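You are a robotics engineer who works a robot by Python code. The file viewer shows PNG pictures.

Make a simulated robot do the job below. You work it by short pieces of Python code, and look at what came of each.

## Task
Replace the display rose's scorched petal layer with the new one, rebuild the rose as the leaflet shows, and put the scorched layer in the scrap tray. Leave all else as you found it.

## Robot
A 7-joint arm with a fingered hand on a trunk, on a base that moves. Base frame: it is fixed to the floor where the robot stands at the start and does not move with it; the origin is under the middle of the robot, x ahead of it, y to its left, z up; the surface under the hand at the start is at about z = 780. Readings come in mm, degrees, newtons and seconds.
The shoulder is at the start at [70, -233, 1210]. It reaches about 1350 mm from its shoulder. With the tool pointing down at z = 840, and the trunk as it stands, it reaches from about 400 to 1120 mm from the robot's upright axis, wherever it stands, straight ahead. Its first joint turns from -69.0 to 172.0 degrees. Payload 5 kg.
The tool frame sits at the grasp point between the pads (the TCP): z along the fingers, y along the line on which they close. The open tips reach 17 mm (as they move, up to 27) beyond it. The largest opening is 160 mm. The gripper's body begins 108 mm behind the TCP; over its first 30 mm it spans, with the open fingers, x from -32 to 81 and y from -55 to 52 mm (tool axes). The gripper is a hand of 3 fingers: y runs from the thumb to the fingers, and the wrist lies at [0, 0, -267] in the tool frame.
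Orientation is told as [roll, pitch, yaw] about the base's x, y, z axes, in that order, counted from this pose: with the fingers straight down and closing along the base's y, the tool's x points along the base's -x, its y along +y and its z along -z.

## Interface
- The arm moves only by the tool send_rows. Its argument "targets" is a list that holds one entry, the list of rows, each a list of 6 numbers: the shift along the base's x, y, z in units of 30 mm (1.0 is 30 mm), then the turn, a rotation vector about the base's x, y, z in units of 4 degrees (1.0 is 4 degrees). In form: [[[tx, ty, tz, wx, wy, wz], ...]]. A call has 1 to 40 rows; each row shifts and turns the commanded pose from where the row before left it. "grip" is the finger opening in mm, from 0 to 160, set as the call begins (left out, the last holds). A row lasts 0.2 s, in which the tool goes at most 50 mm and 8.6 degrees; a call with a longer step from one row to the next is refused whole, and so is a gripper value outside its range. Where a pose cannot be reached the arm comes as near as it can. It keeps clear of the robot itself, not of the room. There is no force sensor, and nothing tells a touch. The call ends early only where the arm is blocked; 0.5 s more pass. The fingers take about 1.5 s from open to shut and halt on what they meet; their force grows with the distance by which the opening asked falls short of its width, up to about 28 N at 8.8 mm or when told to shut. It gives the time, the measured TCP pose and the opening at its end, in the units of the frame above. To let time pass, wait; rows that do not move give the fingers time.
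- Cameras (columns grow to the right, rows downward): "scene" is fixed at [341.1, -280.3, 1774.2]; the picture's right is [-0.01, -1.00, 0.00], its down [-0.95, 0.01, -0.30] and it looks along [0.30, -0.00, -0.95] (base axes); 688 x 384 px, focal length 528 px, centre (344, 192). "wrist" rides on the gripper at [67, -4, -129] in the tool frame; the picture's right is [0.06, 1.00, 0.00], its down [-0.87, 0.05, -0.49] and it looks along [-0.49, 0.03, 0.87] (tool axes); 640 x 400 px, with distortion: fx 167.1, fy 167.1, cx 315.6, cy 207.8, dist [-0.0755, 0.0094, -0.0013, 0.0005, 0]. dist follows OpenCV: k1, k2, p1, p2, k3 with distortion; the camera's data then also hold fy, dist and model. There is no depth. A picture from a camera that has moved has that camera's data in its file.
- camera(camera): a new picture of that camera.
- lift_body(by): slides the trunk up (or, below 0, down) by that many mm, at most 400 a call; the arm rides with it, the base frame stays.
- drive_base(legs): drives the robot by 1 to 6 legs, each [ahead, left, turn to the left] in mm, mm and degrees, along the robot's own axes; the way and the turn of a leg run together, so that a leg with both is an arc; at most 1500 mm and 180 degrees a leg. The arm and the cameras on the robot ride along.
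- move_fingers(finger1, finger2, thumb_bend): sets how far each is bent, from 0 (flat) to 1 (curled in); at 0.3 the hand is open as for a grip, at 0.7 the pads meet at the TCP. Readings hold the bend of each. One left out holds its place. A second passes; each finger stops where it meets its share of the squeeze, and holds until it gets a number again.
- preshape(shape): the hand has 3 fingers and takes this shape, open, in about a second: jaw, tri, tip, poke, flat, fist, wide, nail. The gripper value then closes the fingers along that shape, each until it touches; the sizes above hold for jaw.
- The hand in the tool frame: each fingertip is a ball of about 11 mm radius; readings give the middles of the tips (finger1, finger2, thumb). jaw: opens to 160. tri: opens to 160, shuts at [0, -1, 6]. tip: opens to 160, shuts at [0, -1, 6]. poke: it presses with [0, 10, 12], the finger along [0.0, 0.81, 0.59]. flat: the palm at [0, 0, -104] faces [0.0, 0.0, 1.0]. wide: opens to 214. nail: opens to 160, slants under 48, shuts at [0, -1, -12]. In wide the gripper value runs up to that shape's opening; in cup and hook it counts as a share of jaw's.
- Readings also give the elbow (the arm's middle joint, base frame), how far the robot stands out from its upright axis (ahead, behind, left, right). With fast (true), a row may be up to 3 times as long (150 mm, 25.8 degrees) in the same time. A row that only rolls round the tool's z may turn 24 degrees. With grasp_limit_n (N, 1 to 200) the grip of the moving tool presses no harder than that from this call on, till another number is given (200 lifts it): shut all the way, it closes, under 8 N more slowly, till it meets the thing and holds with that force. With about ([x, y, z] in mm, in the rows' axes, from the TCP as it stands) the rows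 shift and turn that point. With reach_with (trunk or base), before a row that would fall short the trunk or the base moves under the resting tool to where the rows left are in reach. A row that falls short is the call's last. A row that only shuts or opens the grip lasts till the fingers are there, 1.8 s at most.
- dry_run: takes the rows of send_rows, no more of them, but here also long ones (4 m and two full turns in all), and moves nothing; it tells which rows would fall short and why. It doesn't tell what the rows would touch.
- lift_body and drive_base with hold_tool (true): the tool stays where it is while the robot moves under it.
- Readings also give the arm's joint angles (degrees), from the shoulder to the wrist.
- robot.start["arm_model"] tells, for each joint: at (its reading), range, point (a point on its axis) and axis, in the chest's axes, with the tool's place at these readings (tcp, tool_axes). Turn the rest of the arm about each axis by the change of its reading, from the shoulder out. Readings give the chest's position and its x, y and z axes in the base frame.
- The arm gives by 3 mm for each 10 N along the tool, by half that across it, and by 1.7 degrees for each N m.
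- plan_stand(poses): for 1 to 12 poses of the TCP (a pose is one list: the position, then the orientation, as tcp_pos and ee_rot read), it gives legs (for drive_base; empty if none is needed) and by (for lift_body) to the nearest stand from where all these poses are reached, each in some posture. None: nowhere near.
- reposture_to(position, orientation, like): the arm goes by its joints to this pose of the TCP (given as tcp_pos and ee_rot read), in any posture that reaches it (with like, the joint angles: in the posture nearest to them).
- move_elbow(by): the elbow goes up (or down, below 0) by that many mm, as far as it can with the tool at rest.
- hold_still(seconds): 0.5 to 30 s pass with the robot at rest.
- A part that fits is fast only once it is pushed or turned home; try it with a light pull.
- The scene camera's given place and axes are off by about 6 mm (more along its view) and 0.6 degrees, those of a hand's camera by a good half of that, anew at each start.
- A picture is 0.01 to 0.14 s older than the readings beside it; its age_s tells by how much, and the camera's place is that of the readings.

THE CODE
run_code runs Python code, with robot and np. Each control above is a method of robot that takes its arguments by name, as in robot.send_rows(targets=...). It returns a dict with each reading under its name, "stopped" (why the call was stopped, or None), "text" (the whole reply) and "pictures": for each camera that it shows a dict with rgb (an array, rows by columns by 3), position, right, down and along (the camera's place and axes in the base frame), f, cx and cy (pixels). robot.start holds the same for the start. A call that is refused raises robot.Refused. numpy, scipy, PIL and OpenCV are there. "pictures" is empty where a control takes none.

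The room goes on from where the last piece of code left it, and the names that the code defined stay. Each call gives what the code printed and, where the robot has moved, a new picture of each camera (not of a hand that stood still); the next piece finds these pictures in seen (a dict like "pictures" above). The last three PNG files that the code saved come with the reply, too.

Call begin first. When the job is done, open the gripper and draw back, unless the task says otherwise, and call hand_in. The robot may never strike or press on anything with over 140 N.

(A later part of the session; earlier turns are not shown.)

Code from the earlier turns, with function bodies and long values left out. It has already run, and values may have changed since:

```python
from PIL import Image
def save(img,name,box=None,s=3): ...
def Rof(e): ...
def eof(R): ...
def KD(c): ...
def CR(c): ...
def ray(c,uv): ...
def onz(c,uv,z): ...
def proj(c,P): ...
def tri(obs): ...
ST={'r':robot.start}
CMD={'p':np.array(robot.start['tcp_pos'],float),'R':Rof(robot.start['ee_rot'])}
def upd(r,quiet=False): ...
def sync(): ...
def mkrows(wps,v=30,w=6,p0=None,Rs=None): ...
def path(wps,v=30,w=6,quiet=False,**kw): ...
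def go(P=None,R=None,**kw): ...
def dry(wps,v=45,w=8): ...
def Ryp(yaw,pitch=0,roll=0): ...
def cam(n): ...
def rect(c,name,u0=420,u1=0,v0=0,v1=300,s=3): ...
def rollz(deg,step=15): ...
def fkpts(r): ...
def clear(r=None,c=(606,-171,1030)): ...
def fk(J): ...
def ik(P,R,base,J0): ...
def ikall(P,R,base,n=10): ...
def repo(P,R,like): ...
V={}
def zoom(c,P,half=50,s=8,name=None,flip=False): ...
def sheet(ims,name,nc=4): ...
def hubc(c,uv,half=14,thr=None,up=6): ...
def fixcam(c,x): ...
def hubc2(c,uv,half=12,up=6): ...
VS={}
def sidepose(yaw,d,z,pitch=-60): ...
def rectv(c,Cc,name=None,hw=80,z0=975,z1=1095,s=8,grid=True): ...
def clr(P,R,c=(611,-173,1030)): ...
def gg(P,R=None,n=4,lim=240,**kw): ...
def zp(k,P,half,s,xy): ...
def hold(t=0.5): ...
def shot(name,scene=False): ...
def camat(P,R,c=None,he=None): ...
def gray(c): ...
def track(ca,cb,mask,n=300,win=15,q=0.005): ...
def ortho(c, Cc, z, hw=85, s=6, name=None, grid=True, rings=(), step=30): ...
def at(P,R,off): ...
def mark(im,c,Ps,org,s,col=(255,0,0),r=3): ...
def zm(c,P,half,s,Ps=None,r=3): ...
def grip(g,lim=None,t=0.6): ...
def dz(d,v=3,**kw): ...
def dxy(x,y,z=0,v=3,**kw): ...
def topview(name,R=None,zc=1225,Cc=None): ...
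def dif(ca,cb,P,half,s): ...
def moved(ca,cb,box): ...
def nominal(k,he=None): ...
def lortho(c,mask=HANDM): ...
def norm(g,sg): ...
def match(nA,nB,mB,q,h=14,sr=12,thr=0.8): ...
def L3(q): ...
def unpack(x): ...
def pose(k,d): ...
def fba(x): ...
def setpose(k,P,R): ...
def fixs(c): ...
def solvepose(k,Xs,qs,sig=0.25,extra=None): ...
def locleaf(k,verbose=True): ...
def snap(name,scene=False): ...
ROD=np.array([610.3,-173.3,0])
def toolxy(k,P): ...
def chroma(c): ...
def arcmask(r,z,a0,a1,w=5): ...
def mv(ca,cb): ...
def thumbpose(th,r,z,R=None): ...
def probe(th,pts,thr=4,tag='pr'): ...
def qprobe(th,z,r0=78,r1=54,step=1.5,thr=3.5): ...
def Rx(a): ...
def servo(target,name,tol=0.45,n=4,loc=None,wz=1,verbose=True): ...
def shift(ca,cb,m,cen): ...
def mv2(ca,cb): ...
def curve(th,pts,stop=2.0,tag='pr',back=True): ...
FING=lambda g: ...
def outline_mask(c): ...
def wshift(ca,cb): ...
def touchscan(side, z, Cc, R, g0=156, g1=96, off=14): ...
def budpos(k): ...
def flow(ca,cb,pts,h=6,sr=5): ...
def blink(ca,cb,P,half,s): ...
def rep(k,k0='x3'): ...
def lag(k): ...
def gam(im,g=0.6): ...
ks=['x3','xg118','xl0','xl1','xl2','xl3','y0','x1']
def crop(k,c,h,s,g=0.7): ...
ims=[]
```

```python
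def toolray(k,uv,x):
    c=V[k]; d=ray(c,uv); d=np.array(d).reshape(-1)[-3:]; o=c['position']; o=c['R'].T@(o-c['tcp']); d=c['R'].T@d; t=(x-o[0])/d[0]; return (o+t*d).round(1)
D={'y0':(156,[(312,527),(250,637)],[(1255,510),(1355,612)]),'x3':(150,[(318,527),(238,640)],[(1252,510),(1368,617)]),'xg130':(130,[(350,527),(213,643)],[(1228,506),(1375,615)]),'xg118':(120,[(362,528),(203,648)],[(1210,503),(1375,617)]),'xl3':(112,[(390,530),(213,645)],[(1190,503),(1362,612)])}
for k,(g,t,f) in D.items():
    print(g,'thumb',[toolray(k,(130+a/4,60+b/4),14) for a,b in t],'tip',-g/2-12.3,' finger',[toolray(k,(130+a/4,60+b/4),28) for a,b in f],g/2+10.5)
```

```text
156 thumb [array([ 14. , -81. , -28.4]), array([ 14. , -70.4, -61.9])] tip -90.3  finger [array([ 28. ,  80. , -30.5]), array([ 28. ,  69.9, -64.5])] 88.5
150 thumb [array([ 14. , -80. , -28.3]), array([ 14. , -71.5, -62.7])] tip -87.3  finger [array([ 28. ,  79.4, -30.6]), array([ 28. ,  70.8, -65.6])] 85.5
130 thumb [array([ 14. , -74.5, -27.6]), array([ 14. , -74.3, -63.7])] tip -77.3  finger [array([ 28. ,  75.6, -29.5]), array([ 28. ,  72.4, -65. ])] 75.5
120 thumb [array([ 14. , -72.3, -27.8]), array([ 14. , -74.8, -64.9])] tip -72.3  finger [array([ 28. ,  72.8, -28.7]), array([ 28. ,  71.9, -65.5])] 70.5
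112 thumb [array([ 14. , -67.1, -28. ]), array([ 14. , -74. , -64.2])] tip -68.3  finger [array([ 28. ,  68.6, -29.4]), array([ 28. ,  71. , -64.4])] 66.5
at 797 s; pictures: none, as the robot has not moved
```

```python
dz(40,5); dz(90,15)
shot('y1',True)
r=robot.preshape(shape='wide'); upd(r); print(r['fingertips'])
ims=[]
for g in [214,170,140,120,100,80]:
    grip(g,200); shot('wide%d'%g); ims.append(Image.fromarray(V['wide%d'%g]['rgb']).crop((80,120,560,360)).resize((960,480),Image.BICUBIC))
sheet(ims,'a.png',2)
```

```text
t 798.6 tcp [607.7, -171.2, 1042.0] rot [1.9, 0.5, -131.9] open 156.1 stop None J [115.5, 47.7, -123.3, 127.5, -69.7, 3.0, -152.4]
t 800.1 tcp [607.2, -169.4, 1131.7] rot [1.9, 0.5, -131.9] open 156.1 stop None J [123.3, 48.3, -120.5, 128.5, -73.9, 11.9, -152.0]
t 801.6 tcp [607.2, -169.8, 1130.9] rot [1.9, 0.3, -131.9] open 211.2 stop None J [123.3, 48.3, -120.5, 128.4, -73.9, 11.9, -152.0]
[[15.2, 117.8, -11.0], [-14.9, 118.2, -11.4], [0.0, -119.7, -15.1]]
grip 214 -> 214.0 [0.08, 0.08, 0.0] [[14.5, 118.5, -12.0], [-14.9, 118.5, -12.4], [-1.0, -118.8, -15.0]] [607.2, -169.8, 1130.9] [1.9, 0.3, -131.8]
grip 170 -> 166.1 [0.26, 0.27, 0.28] [[15.6, 96.7, 4.0], [-15.2, 94.9, 3.3], [-0.6, -97.0, 2.3]] [607.2, -169.8, 1130.9] [1.9, 0.4, -131.9]
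grip 140 -> 139.7 [0.35, 0.35, 0.35] [[15.0, 80.1, 6.3], [-15.3, 80.6, 7.5], [-0.4, -81.7, 5.6]] [607.2, -169.8, 1130.9] [1.9, 0.5, -131.9]
grip 120 -> 120.1 [0.4, 0.4, 0.4] [[14.9, 70.2, 6.7], [-15.2, 70.4, 6.9], [0.2, -71.9, 4.6]] [607.2, -169.8, 1130.9] [2.0, 0.2, -131.9]
grip 100 -> 99.5 [0.45, 0.45, 0.46] [[14.9, 59.8, 7.0], [-15.3, 60.5, 7.1], [0.5, -61.5, 5.4]] [607.2, -169.8, 1130.9] [2.0, 0.2, -131.9]
grip 80 -> 79.5 [0.5, 0.5, 0.5] [[14.6, 50.2, 5.2], [-14.6, 49.4, 6.4], [-0.6, -52.2, 5.4]] [607.2, -169.8, 1130.9] [1.9, 0.4, -131.9]
at 816 s; pictures: scene, wrist, a.png
```

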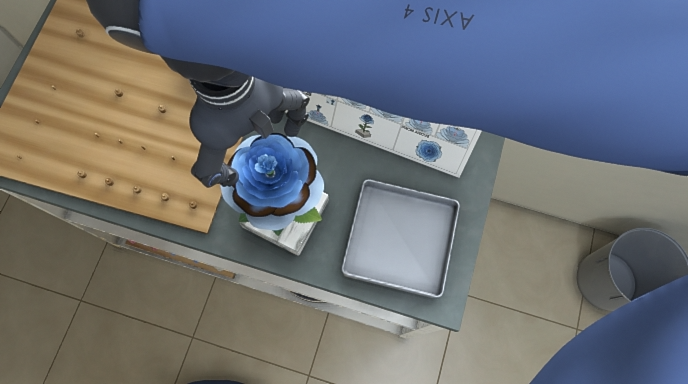

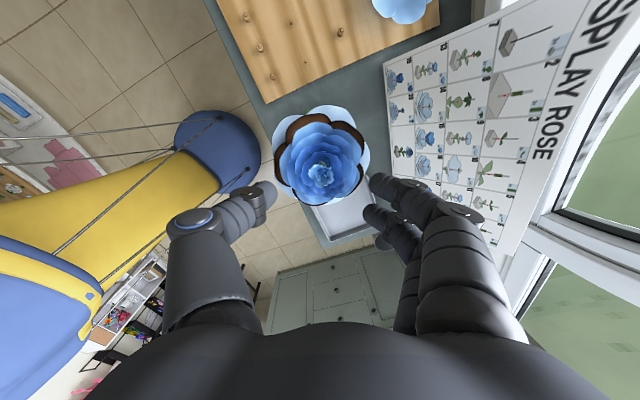

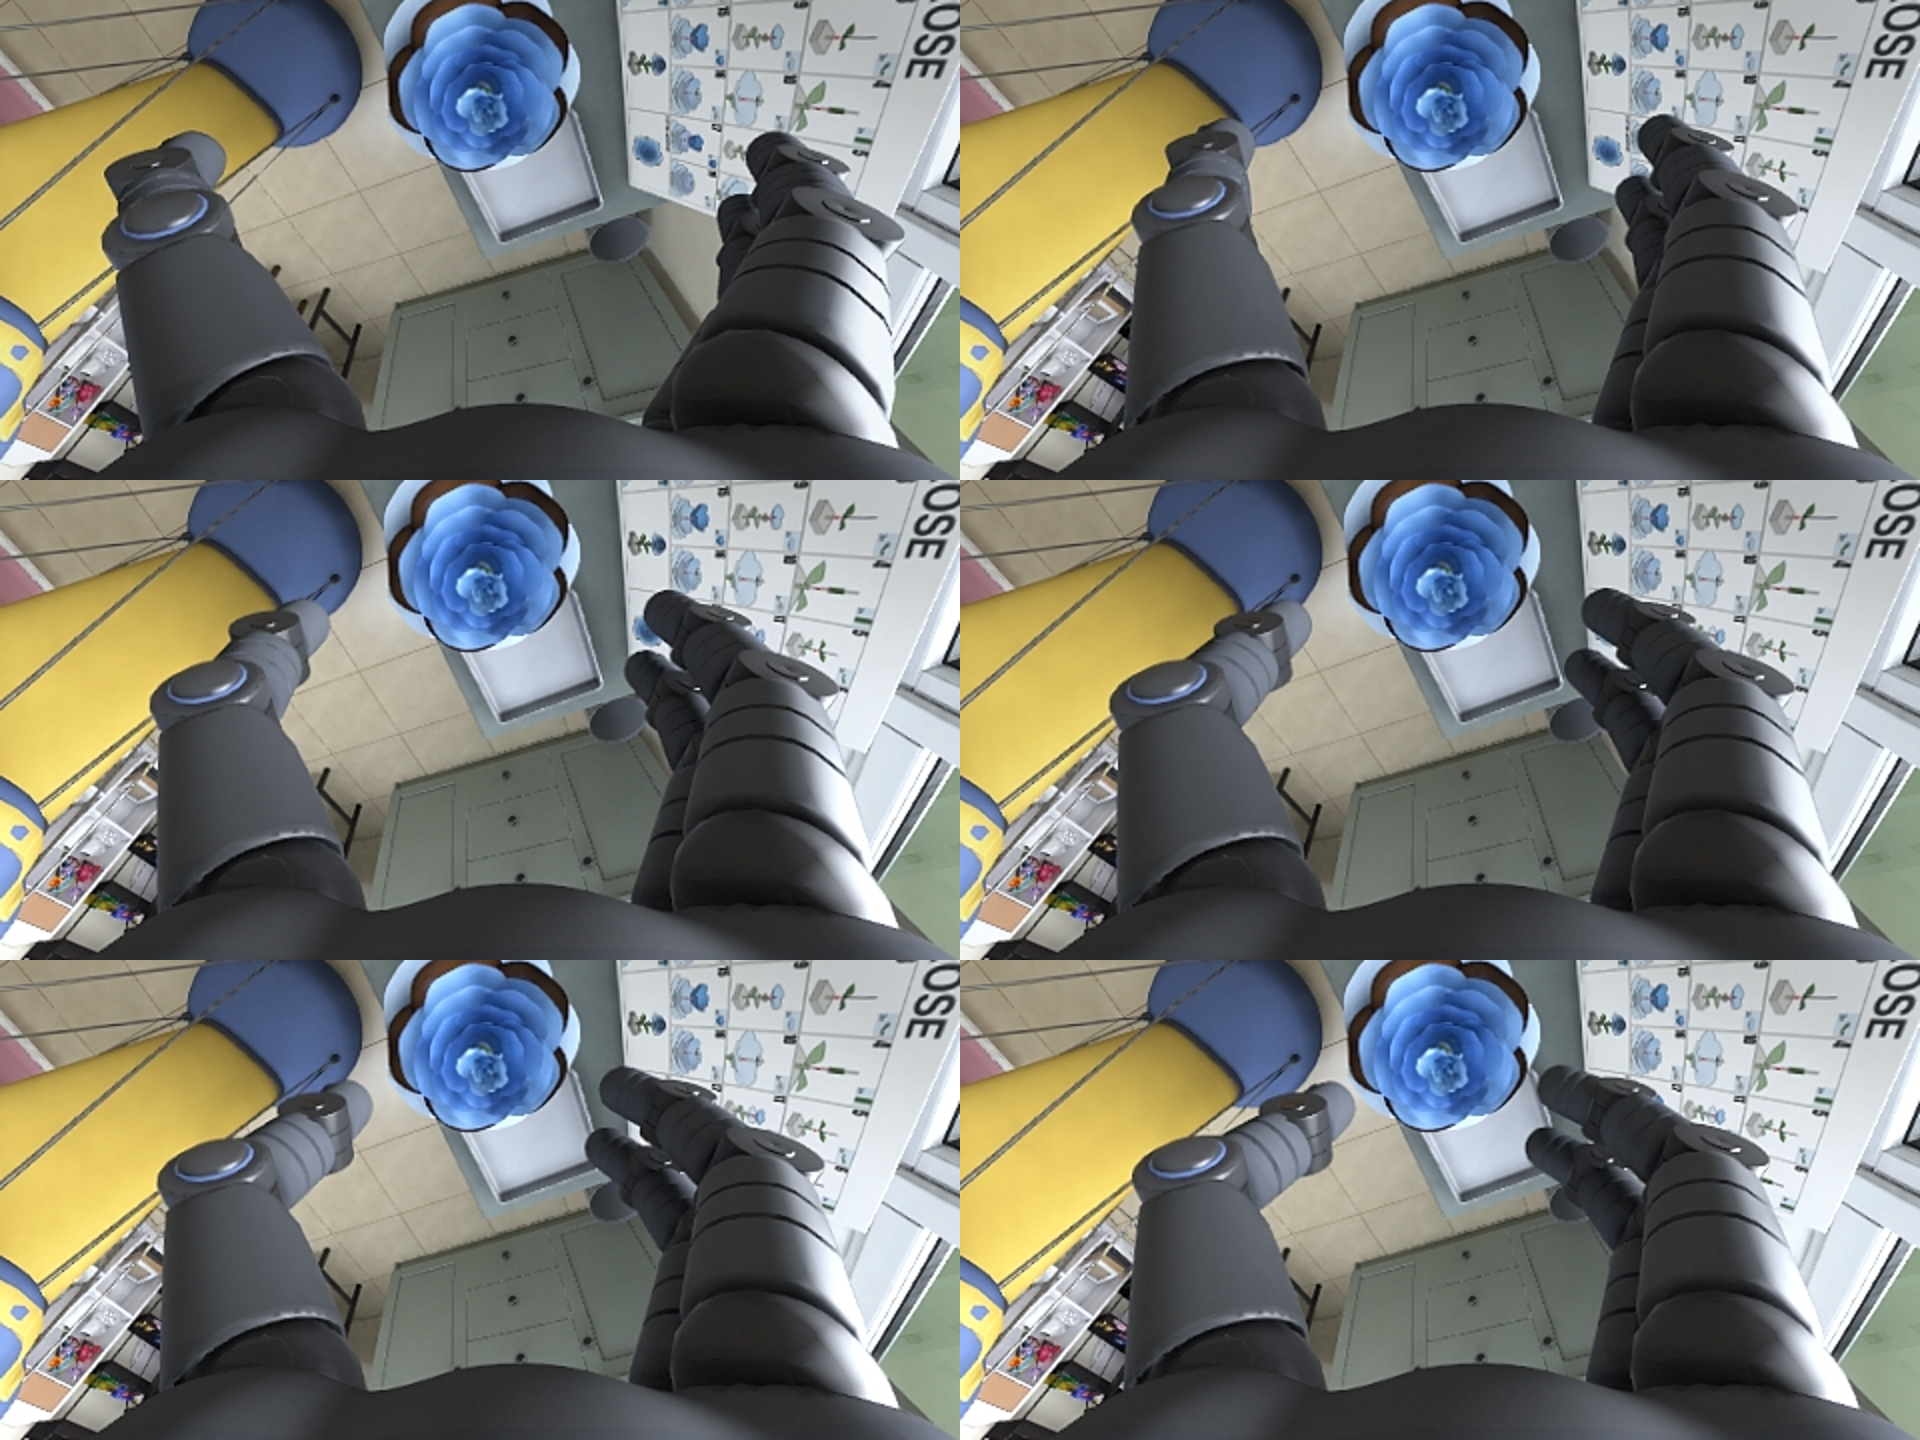

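```python
r=robot.preshape(shape='jaw'); upd(r)
R2=Ryp(208)
topview('top8',R2,zc=1225); locleaf('top8')
ortho(V['top8'],ROD,1055,hw=45,s=10,name='a.png',rings=(14,28))
ortho(V['top8'],ROD,1020,hw=95,s=5,name='b.png',rings=(50,62,73))
```

```text
t 817.2 tcp [607.2, -169.8, 1130.9] rot [1.9, 0.3, -131.8] open 154.9 stop None J [123.3, 48.3, -120.5, 128.4, -73.9, 11.9, -152.0]
t 818.6 tcp [556.1, -210.0, 1092.9] rot [-0.2, 0.1, -151.7] open 159.1 stop None J [121.3, 55.8, -121.8, 133.5, -74.5, 8.6, -134.3]
top8 n 48 tcp [ 554.92 -209.58 1092.91] rot [  -0.29    0.04 -151.72] sd [0.3  0.31 0.31] rms 0.1
at 819 s; pictures: scene, wrist, a.png, b.png
```

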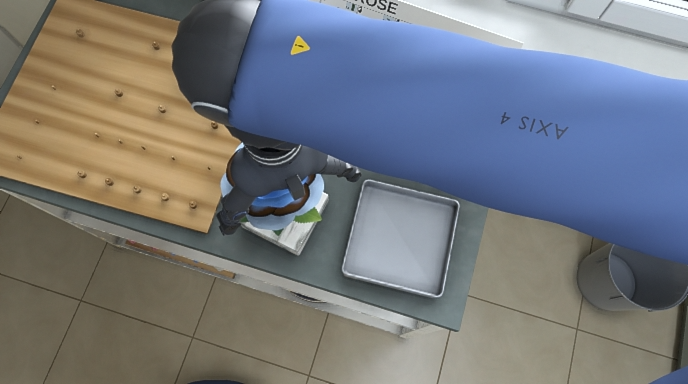

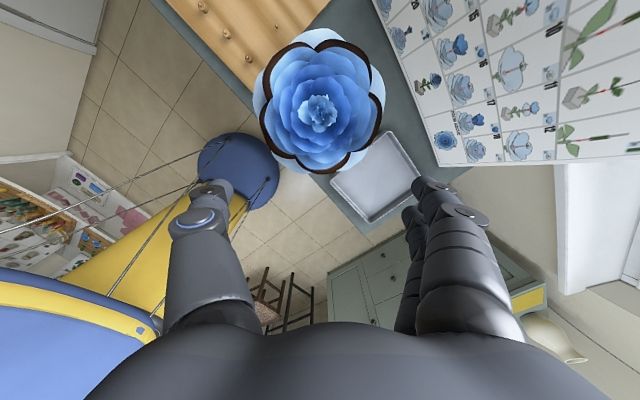

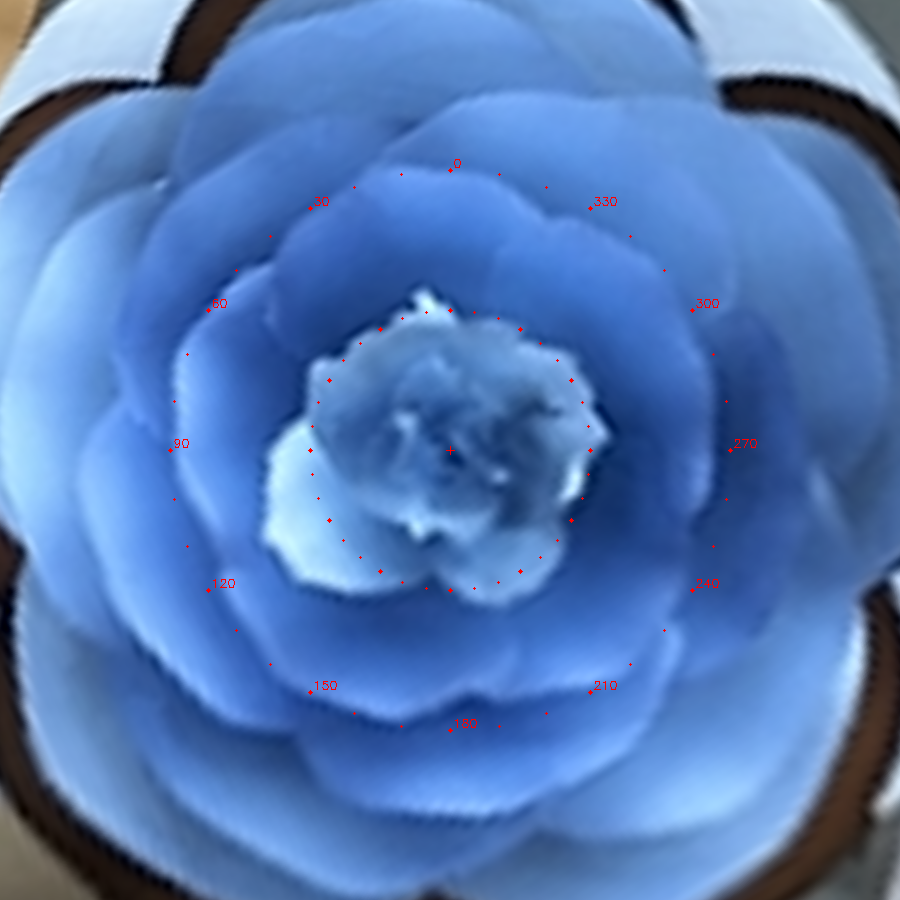

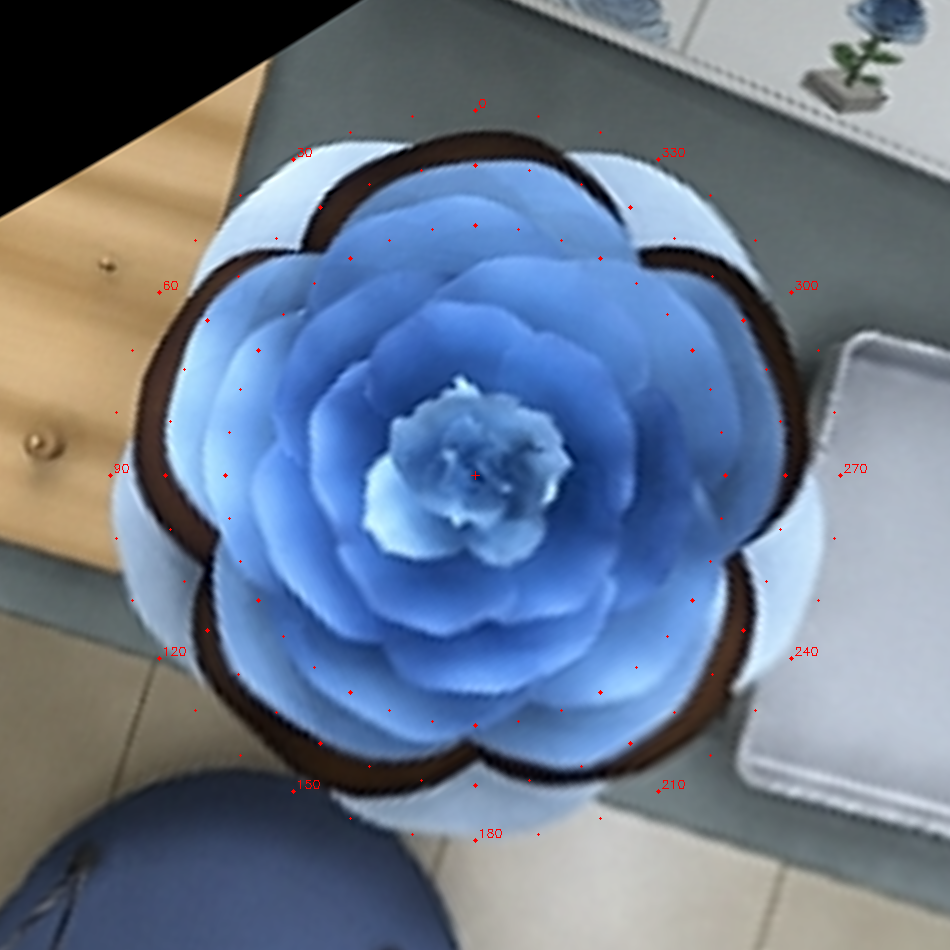

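```python
R2=Ryp(205)
BUD=np.array([610.4,-173.1,1070.])
T=at(BUD,R2,[0,2.4,0]); print(T)
go(CMD['p']+[0,0,15],None,v=15)
go([T[0],T[1],1105],R2,v=15); grip(29,200)
servo([T[0],T[1],1090],'z0')
dz(-12,3)
servo([T[0],T[1],1075],'z1')
dz(-3.5,1); shot('z2',True); print(lag('z2'))
sheet([gam(zm(V[k],(320,200),70,6),0.8) for k in ['z1','z2']],'a.png',2)
sheet([zm(VS[k],[ROD[0],ROD[1],1050],45,8) for k in ['z0','z2']],'b.png',2)
```

```text
[ 609.39 -170.92 1070.  ]
t 819.9 tcp [554.9, -212.0, 1107.5] rot [-0.2, 0.1, -151.6] open 159.1 stop None J [123.5, 55.8, -122.2, 133.6, -74.9, 10.5, -134.4]
  ERR [-2.41 -0.98 -1.16]
t 821.3 tcp [605.5, -172.0, 1105.7] rot [-0.2, 0.0, -154.8] open 159.1 stop None J [120.9, 49.1, -120.8, 127.4, -72.8, 11.5, -130.6]
  ERR [-3.89 -1.08  0.7 ]
grip 29 -> 28.5 [0.63, 0.63, 0.63] [[14.4, 25.6, 6.2], [-14.5, 25.4, 6.3], [0.3, -26.2, 4.7]] [605.7, -172.0, 1105.6] [-0.2, 0.0, -154.8]
z0 tcp [ 609.65 -171.01 1090.45] err [-0.26  0.08 -0.45] it 2 rot [  -0.4     0.05 -154.87]
t 831.6 tcp [610.3, -171.8, 1079.3] rot [-0.2, 0.0, -154.8] open 28.5 stop None J [118.2, 48.8, -121.4, 126.7, -71.7, 8.9, -131.0]
z1 tcp [ 609.15 -170.84 1074.41] err [ 0.24 -0.08  0.59] it 3 rot [  -0.38    0.01 -154.91]
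t 837.6 tcp [607.8, -171.8, 1071.8] rot [-0.2, 0.0, -154.8] open 28.5 stop None J [117.6, 48.8, -121.4, 126.8, -71.5, 8.2, -130.9]
[ 608.62 -170.51 1071.97]
at 838 s; pictures: scene, wrist, a.png, b.png
```

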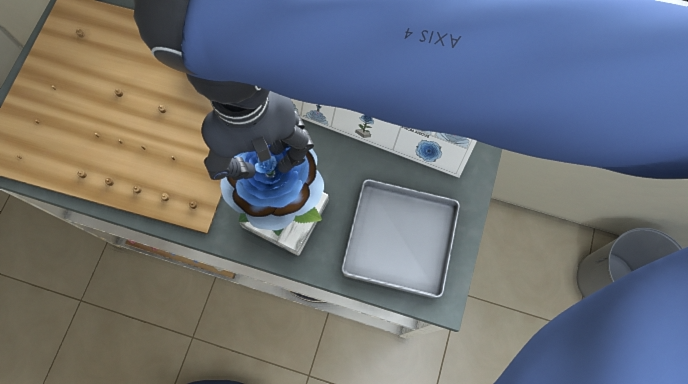

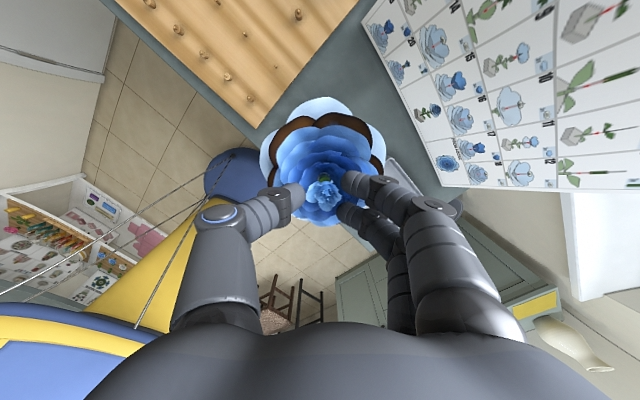

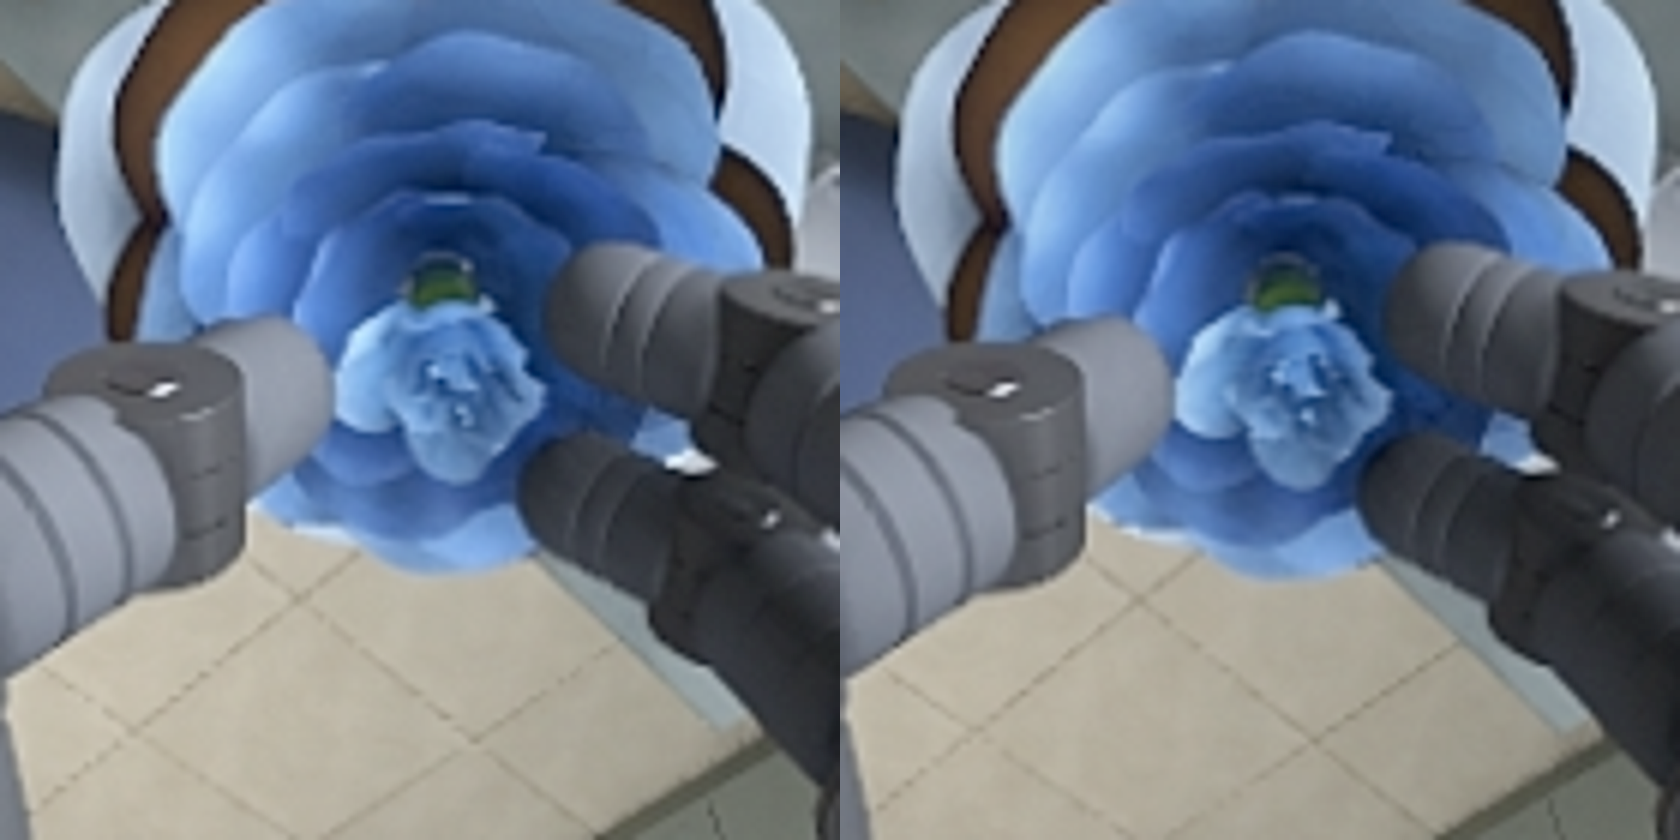

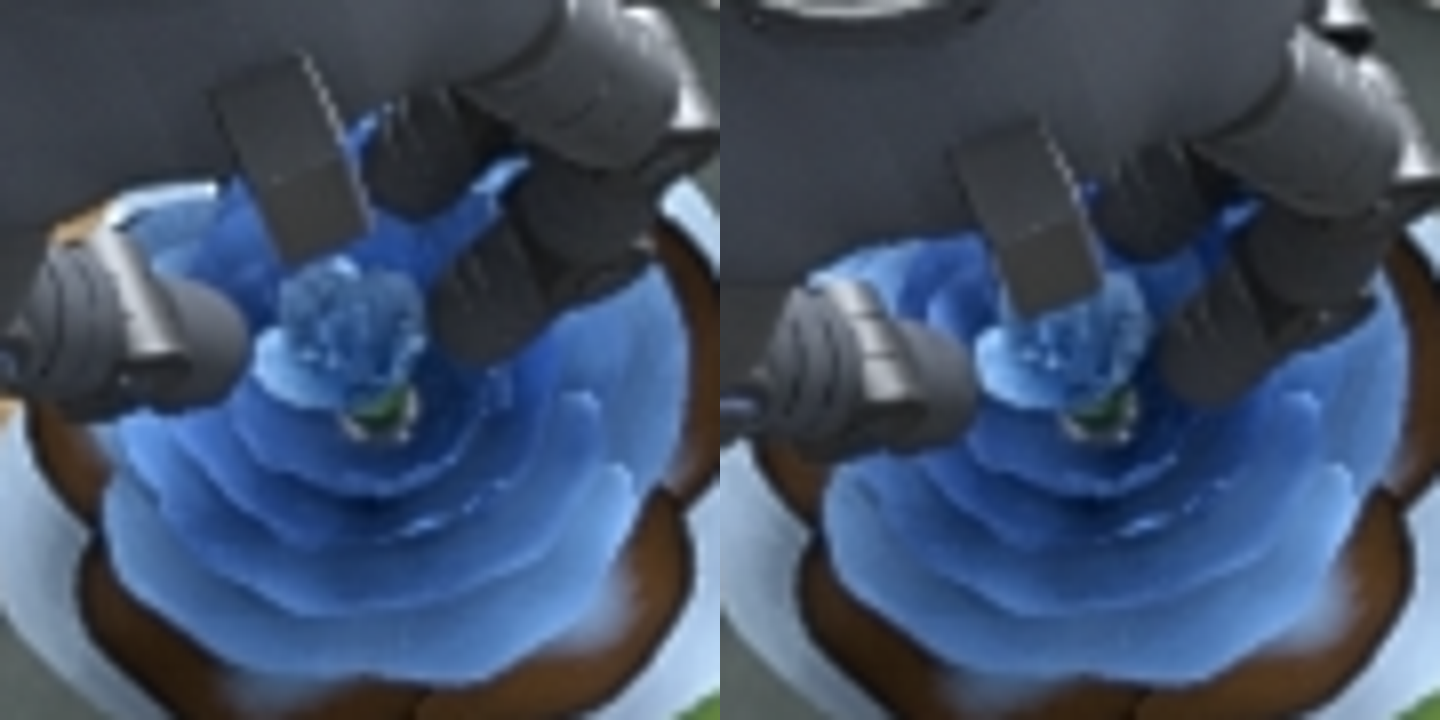

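```python
org=np.round(proj(VS['z0'],[ROD[0],ROD[1],1050])[0])-45
SP2=[tuple((org+np.array(p)/8).round().astype(int)) for p in [(370,490),(420,530),(580,400),(620,470),(300,385),(385,430)]]
def rep2(k,k0='z2'): print('  scene',flow(VS[k0],VS[k],SP2,h=4,sr=4))
dxy(0.7,-0.4,-1,v=1)
for i in range(4):
    shot('z3_%d'%i,True); print(lag('z3_%d'%i),CMD['p']); rep2('z3_%d'%i)
    if i<3: dz(-1,1,quiet=True)
sheet([gam(zm(V[k],(320,200),70,6),0.8) for k in ['z2','z3_3']],'a.png',2)
sheet([blink(VS['z2'],VS[k],[ROD[0],ROD[1],1050],45,8) for k in ['z3_1','z3_3']],'b.png',2)
```

```text
t 838.7 tcp [609.6, -171.7, 1070.8] rot [-0.2, 0.0, -154.8] open 28.5 stop None J [117.5, 48.9, -121.4, 126.7, -71.5, 8.2, -131.0]
[ 609.01 -170.83 1071.02] [ 610.85 -171.38 1070.63]
  scene [array([ 0.2, -0. ]), array([ 0.3, -0. ]), array([0.1, 0.2]), array([ 0.2, -0.1]), array([0.1, 0.1]), array([ 0., -0.])]
[ 609.11 -171.19 1069.93] [ 610.85 -171.38 1069.63]
  scene [array([ 0.5, -0.1]), array([ 0.1, -0. ]), array([0.3, 0.2]), array([ 0.2, -0.1]), array([0.2, 0.1]), array([ 0.1, -0.1])]
[ 609.38 -170.24 1068.47] [ 610.85 -171.38 1068.63]
  scene [array([0.6, 0. ]), array([0.4, 0.1]), array([0.1, 0.4]), array([-0.1,  0.1]), array([0. , 0.1]), array([ 0.1, -0.1])]
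[ 609.59 -170.5  1068.11] [ 610.85 -171.38 1067.63]
  scene [array([0.6, 0. ]), array([0.4, 0.2]), array([0. , 0.5]), array([-0.1,  0.2]), array([0. , 0.1]), array([ 0.2, -0.1])]
at 843 s; pictures: scene, wrist, a.png, b.png
```

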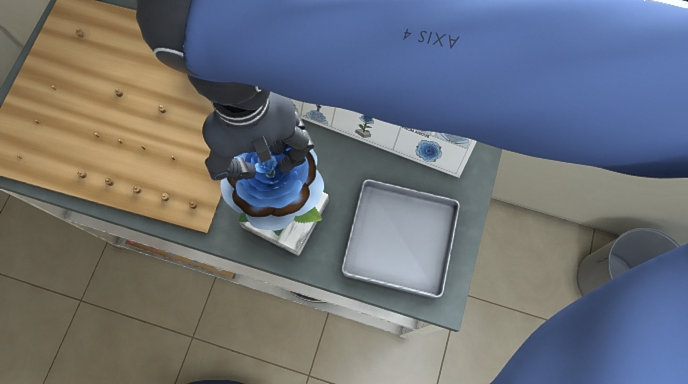

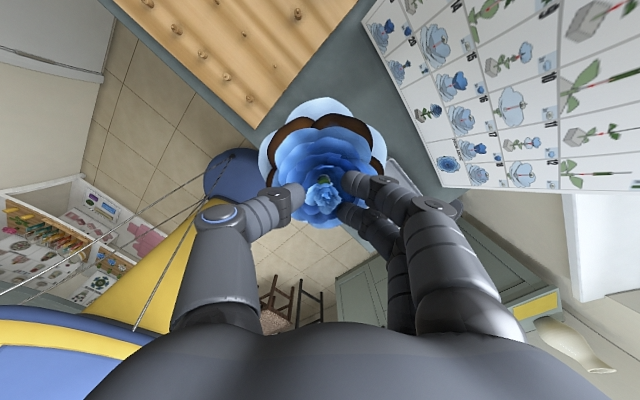

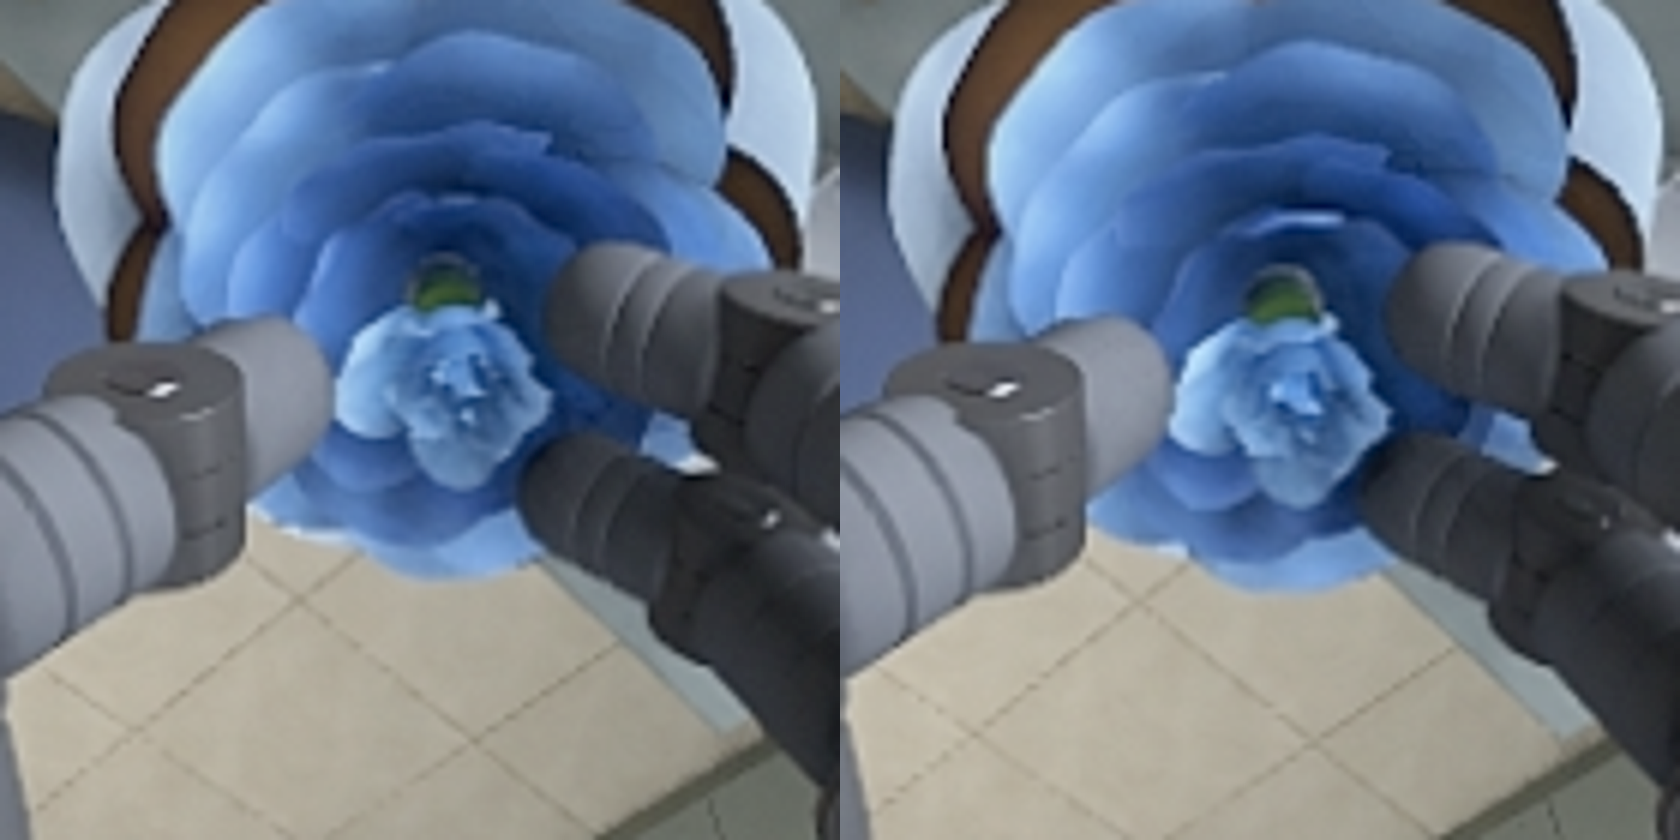

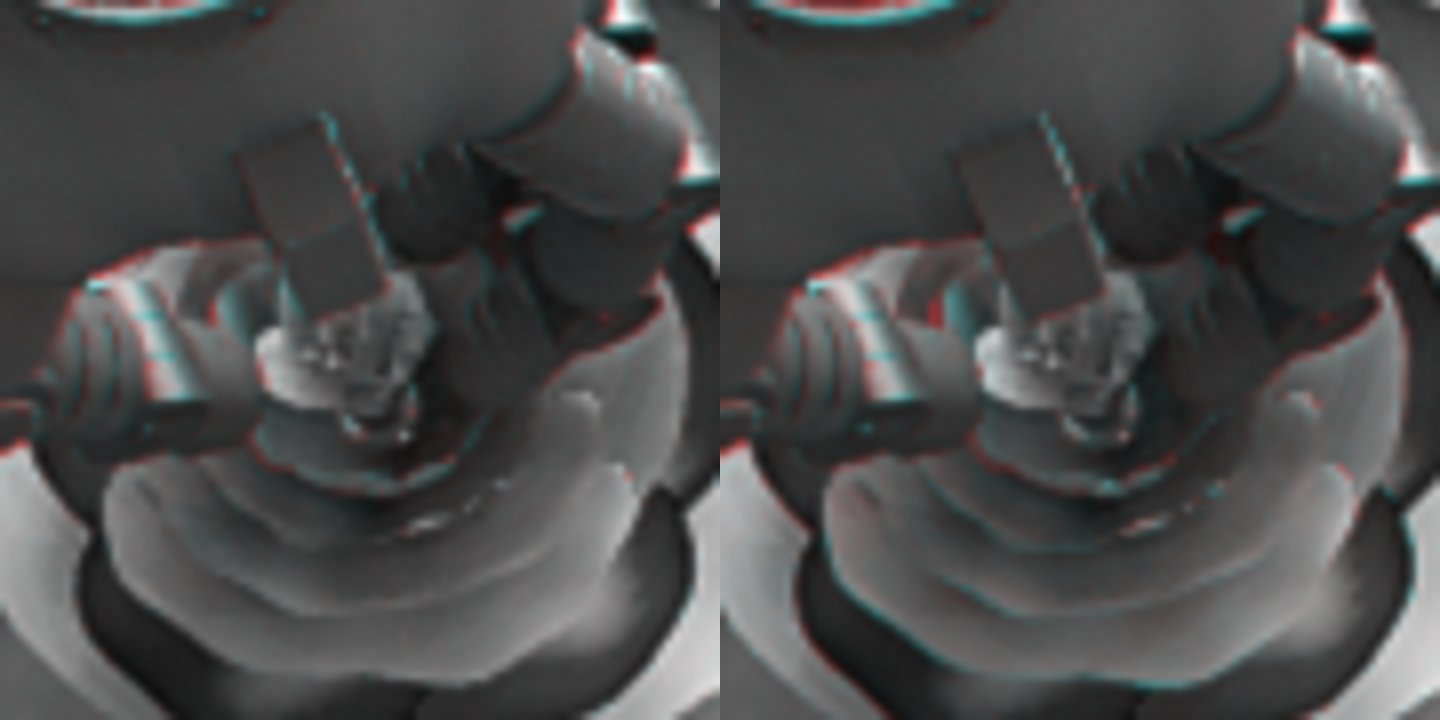

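```python
for g in [24,20,16,12]:
    grip(g,8); shot('zg%d'%g,True); print(lag('zg%d'%g)); rep2('zg%d'%g)
sheet([gam(zm(V[k],(320,200),50,7),0.8) for k in ['zg24','zg20','zg16','zg12']],'a.png',2)
```

```text
grip 24 -> 23.1 [0.65, 0.66, 0.65] [[15.1, 19.9, 4.7], [-15.4, 20.0, 5.3], [-0.1, -20.3, 3.4]] [610.3, -171.2, 1069.3] [-0.2, 0.0, -154.8]
[ 609.72 -170.68 1068.78]
  scene [array([ 0.1, -0. ]), array([0.5, 0.1]), array([0., 1.]), array([-0.1,  0.5]), array([1.8, 0. ]), array([ 0.1, -0. ])]
grip 20 -> 21.8 [0.65, 0.65, 0.65] [[14.5, 20.0, 5.8], [-14.9, 20.7, 6.0], [-0.1, -20.9, 3.7]] [610.4, -171.4, 1069.3] [-0.1, 0.0, -154.8]
[ 609.65 -171.05 1069.13]
  scene [array([ 0.8, -0.2]), array([ 1.1, -0. ]), array([0.2, 0.5]), array([-0. ,  0.5]), array([ 2.3, -0.1]), array([-0. ,  0.1])]
grip 16 -> 21.8 [0.65, 0.65, 0.65] [[14.5, 20.0, 5.8], [-14.9, 20.7, 6.0], [-0.1, -20.9, 3.7]] [610.4, -171.4, 1069.3] [-0.1, 0.0, -154.8]
[ 609.64 -171.05 1069.12]
  scene [array([ 0.8, -0.2]), array([ 1.1, -0. ]), array([0.1, 0.5]), array([-0. ,  0.5]), array([ 2.4, -0. ]), array([-0. ,  0.1])]
grip 12 -> 21.8 [0.65, 0.65, 0.65] [[14.5, 20.0, 5.8], [-14.9, 20.7, 6.0], [-0.1, -20.9, 3.7]] [610.4, -171.4, 1069.3] [-0.1, 0.0, -154.8]
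[ 609.64 -171.05 1069.12]
  scene [array([ 0.8, -0.2]), array([ 1.3, -0.1]), array([0.1, 0.5]), array([-0. ,  0.5]), array([ 2.4, -0. ]), array([-0.2,  0.1])]
at 851 s; pictures: scene, wrist, a.png
```

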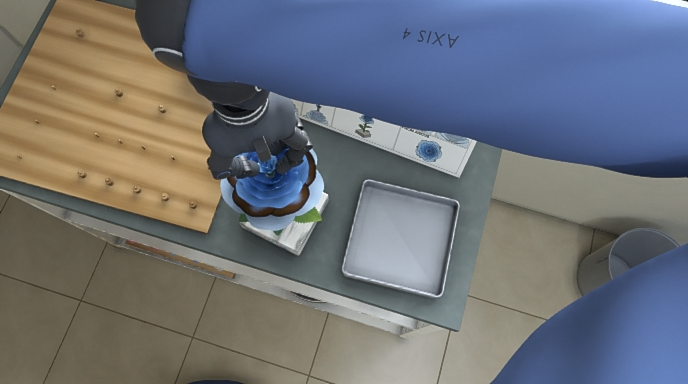

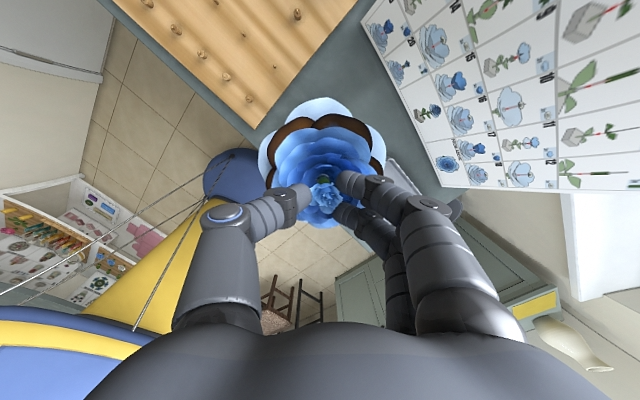

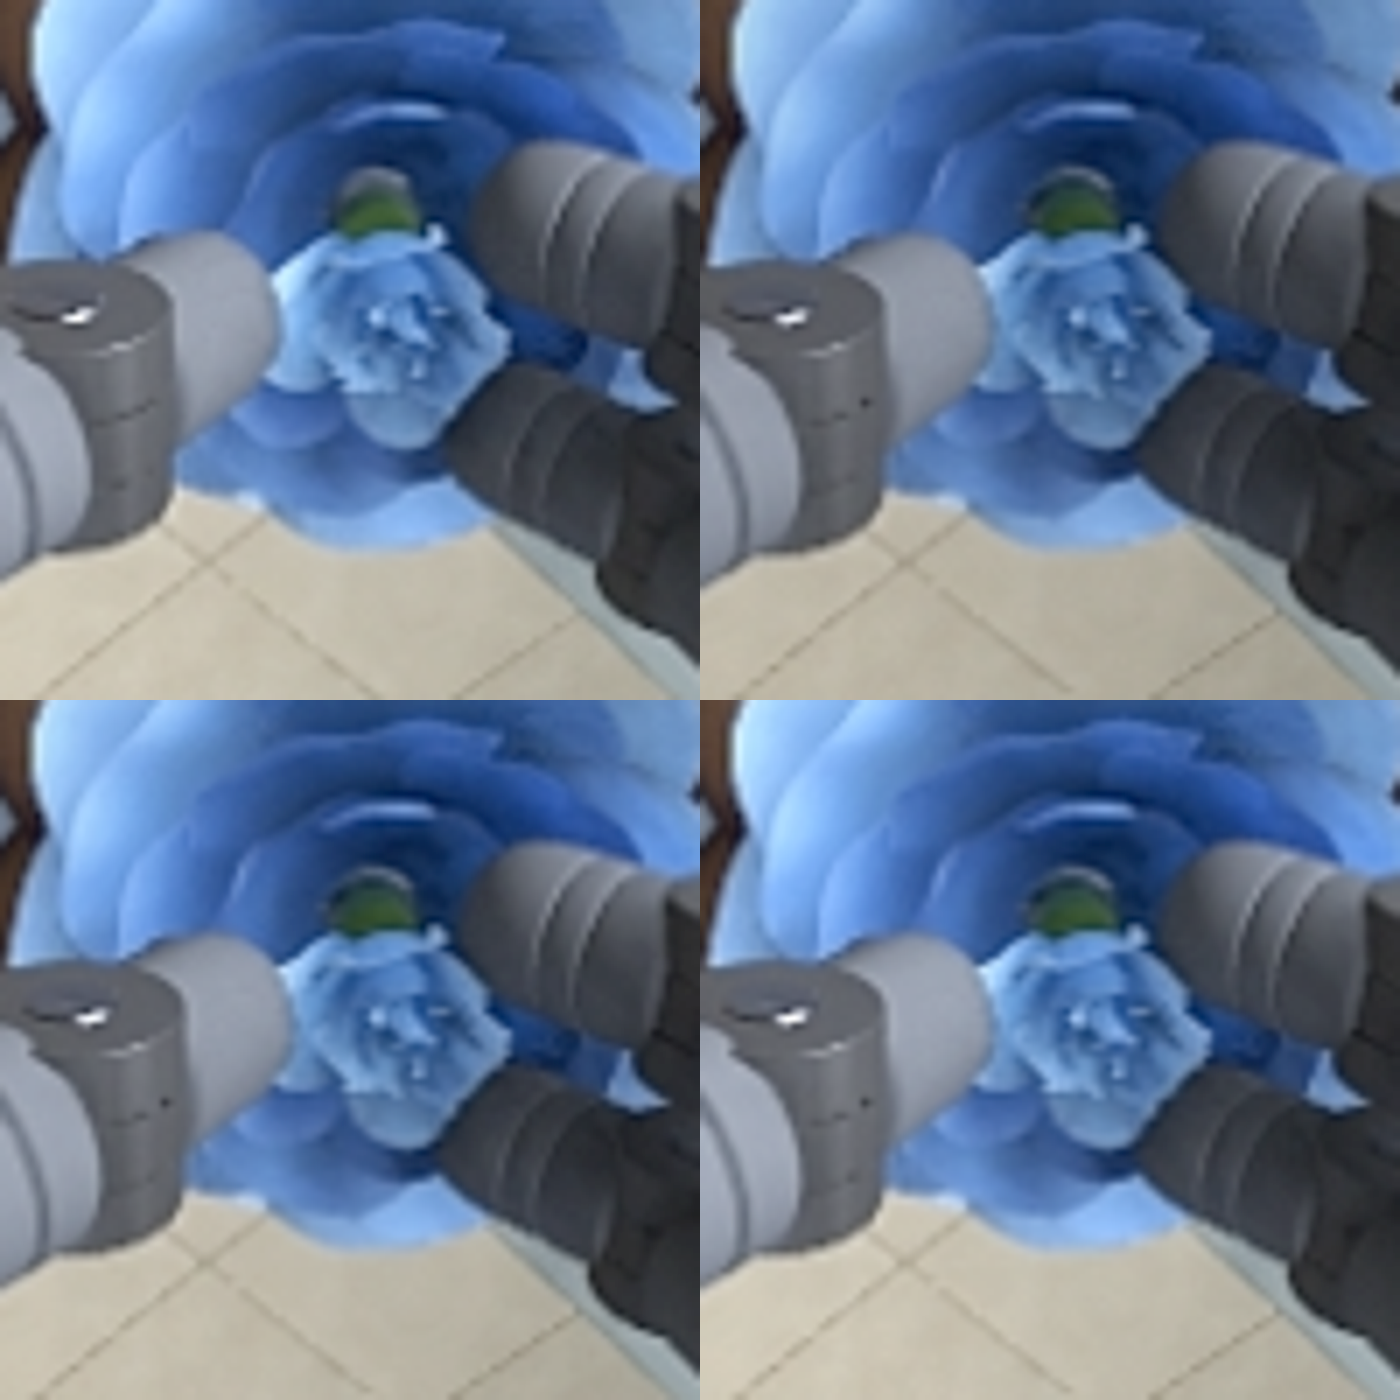

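```python
go(CMD['p']+R2@np.array([0,-2,0])+[0,0,1],None,v=1)
grip(8,14); shot('zl0',True); print(lag('zl0'),CMD['p']); rep2('zl0')
BP=[(328,197),(323,180)]
for i in (1,2,3):
    dz(1.5,0.75,quiet=True); shot('zl%d'%i,True); print(lag('zl%d'%i),CMD['p'],ST['r']['opening'],ST['r']['fingertips'],flow(V['zl0'],V['zl%d'%i],BP,h=6,sr=8))
sheet([gam(zm(V[k],(320,200),50,7),0.8) for k in ['zl0','zl1','zl2','zl3']],'a.png',2)
```

```text
t 852.0 tcp [609.1, -169.5, 1071.3] rot [-0.1, 0.0, -154.8] open 19.2 stop None J [118.0, 48.3, -122.2, 126.8, -70.9, 8.2, -130.6]
  ERR [-0.91  0.07  2.67]
grip 8 -> 14.5 [0.68, 0.67, 0.67] [[15.4, 15.6, 5.0], [-14.5, 17.2, 6.3], [-0.4, -15.0, 2.7]] [609.5, -169.6, 1071.7] [0.1, 0.1, -154.8]
[ 609.13 -169.12 1070.81] [ 610.01 -169.57 1068.63]
  scene [array([0.1, 0.4]), array([1. , 0.1]), array([-0.6,  0.2]), array([-0.1,  0.2]), None, array([0.1, 0.3])]
[ 608.99 -169.18 1071.01] [ 610.01 -169.57 1070.13] 13.9 [[15.4, 15.6, 5.0], [-14.5, 17.2, 6.3], [-0.4, -15.0, 2.7]] [array([-0., -0.]), array([-0.1, -0. ])]
[ 609.23 -169.17 1071.65] [ 610.01 -169.57 1071.63] 13.3 [[14.9, 15.7, 6.5], [-14.5, 17.2, 6.3], [-0.4, -15.0, 2.7]] [array([-0.2,  0. ]), array([-0. , -0.2])]
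  ERR [-1.61 -1.43 -1.33]
[ 608.65 -169.57 1072.24] [ 610.01 -169.57 1073.13] 12.9 [[14.9, 15.7, 6.5], [-14.5, 17.2, 6.3], [-0.4, -15.0, 2.7]] [array([-0.6, -0.3]), array([-0.1, -0.4])]
at 858 s; pictures: scene, wrist, a.png
```

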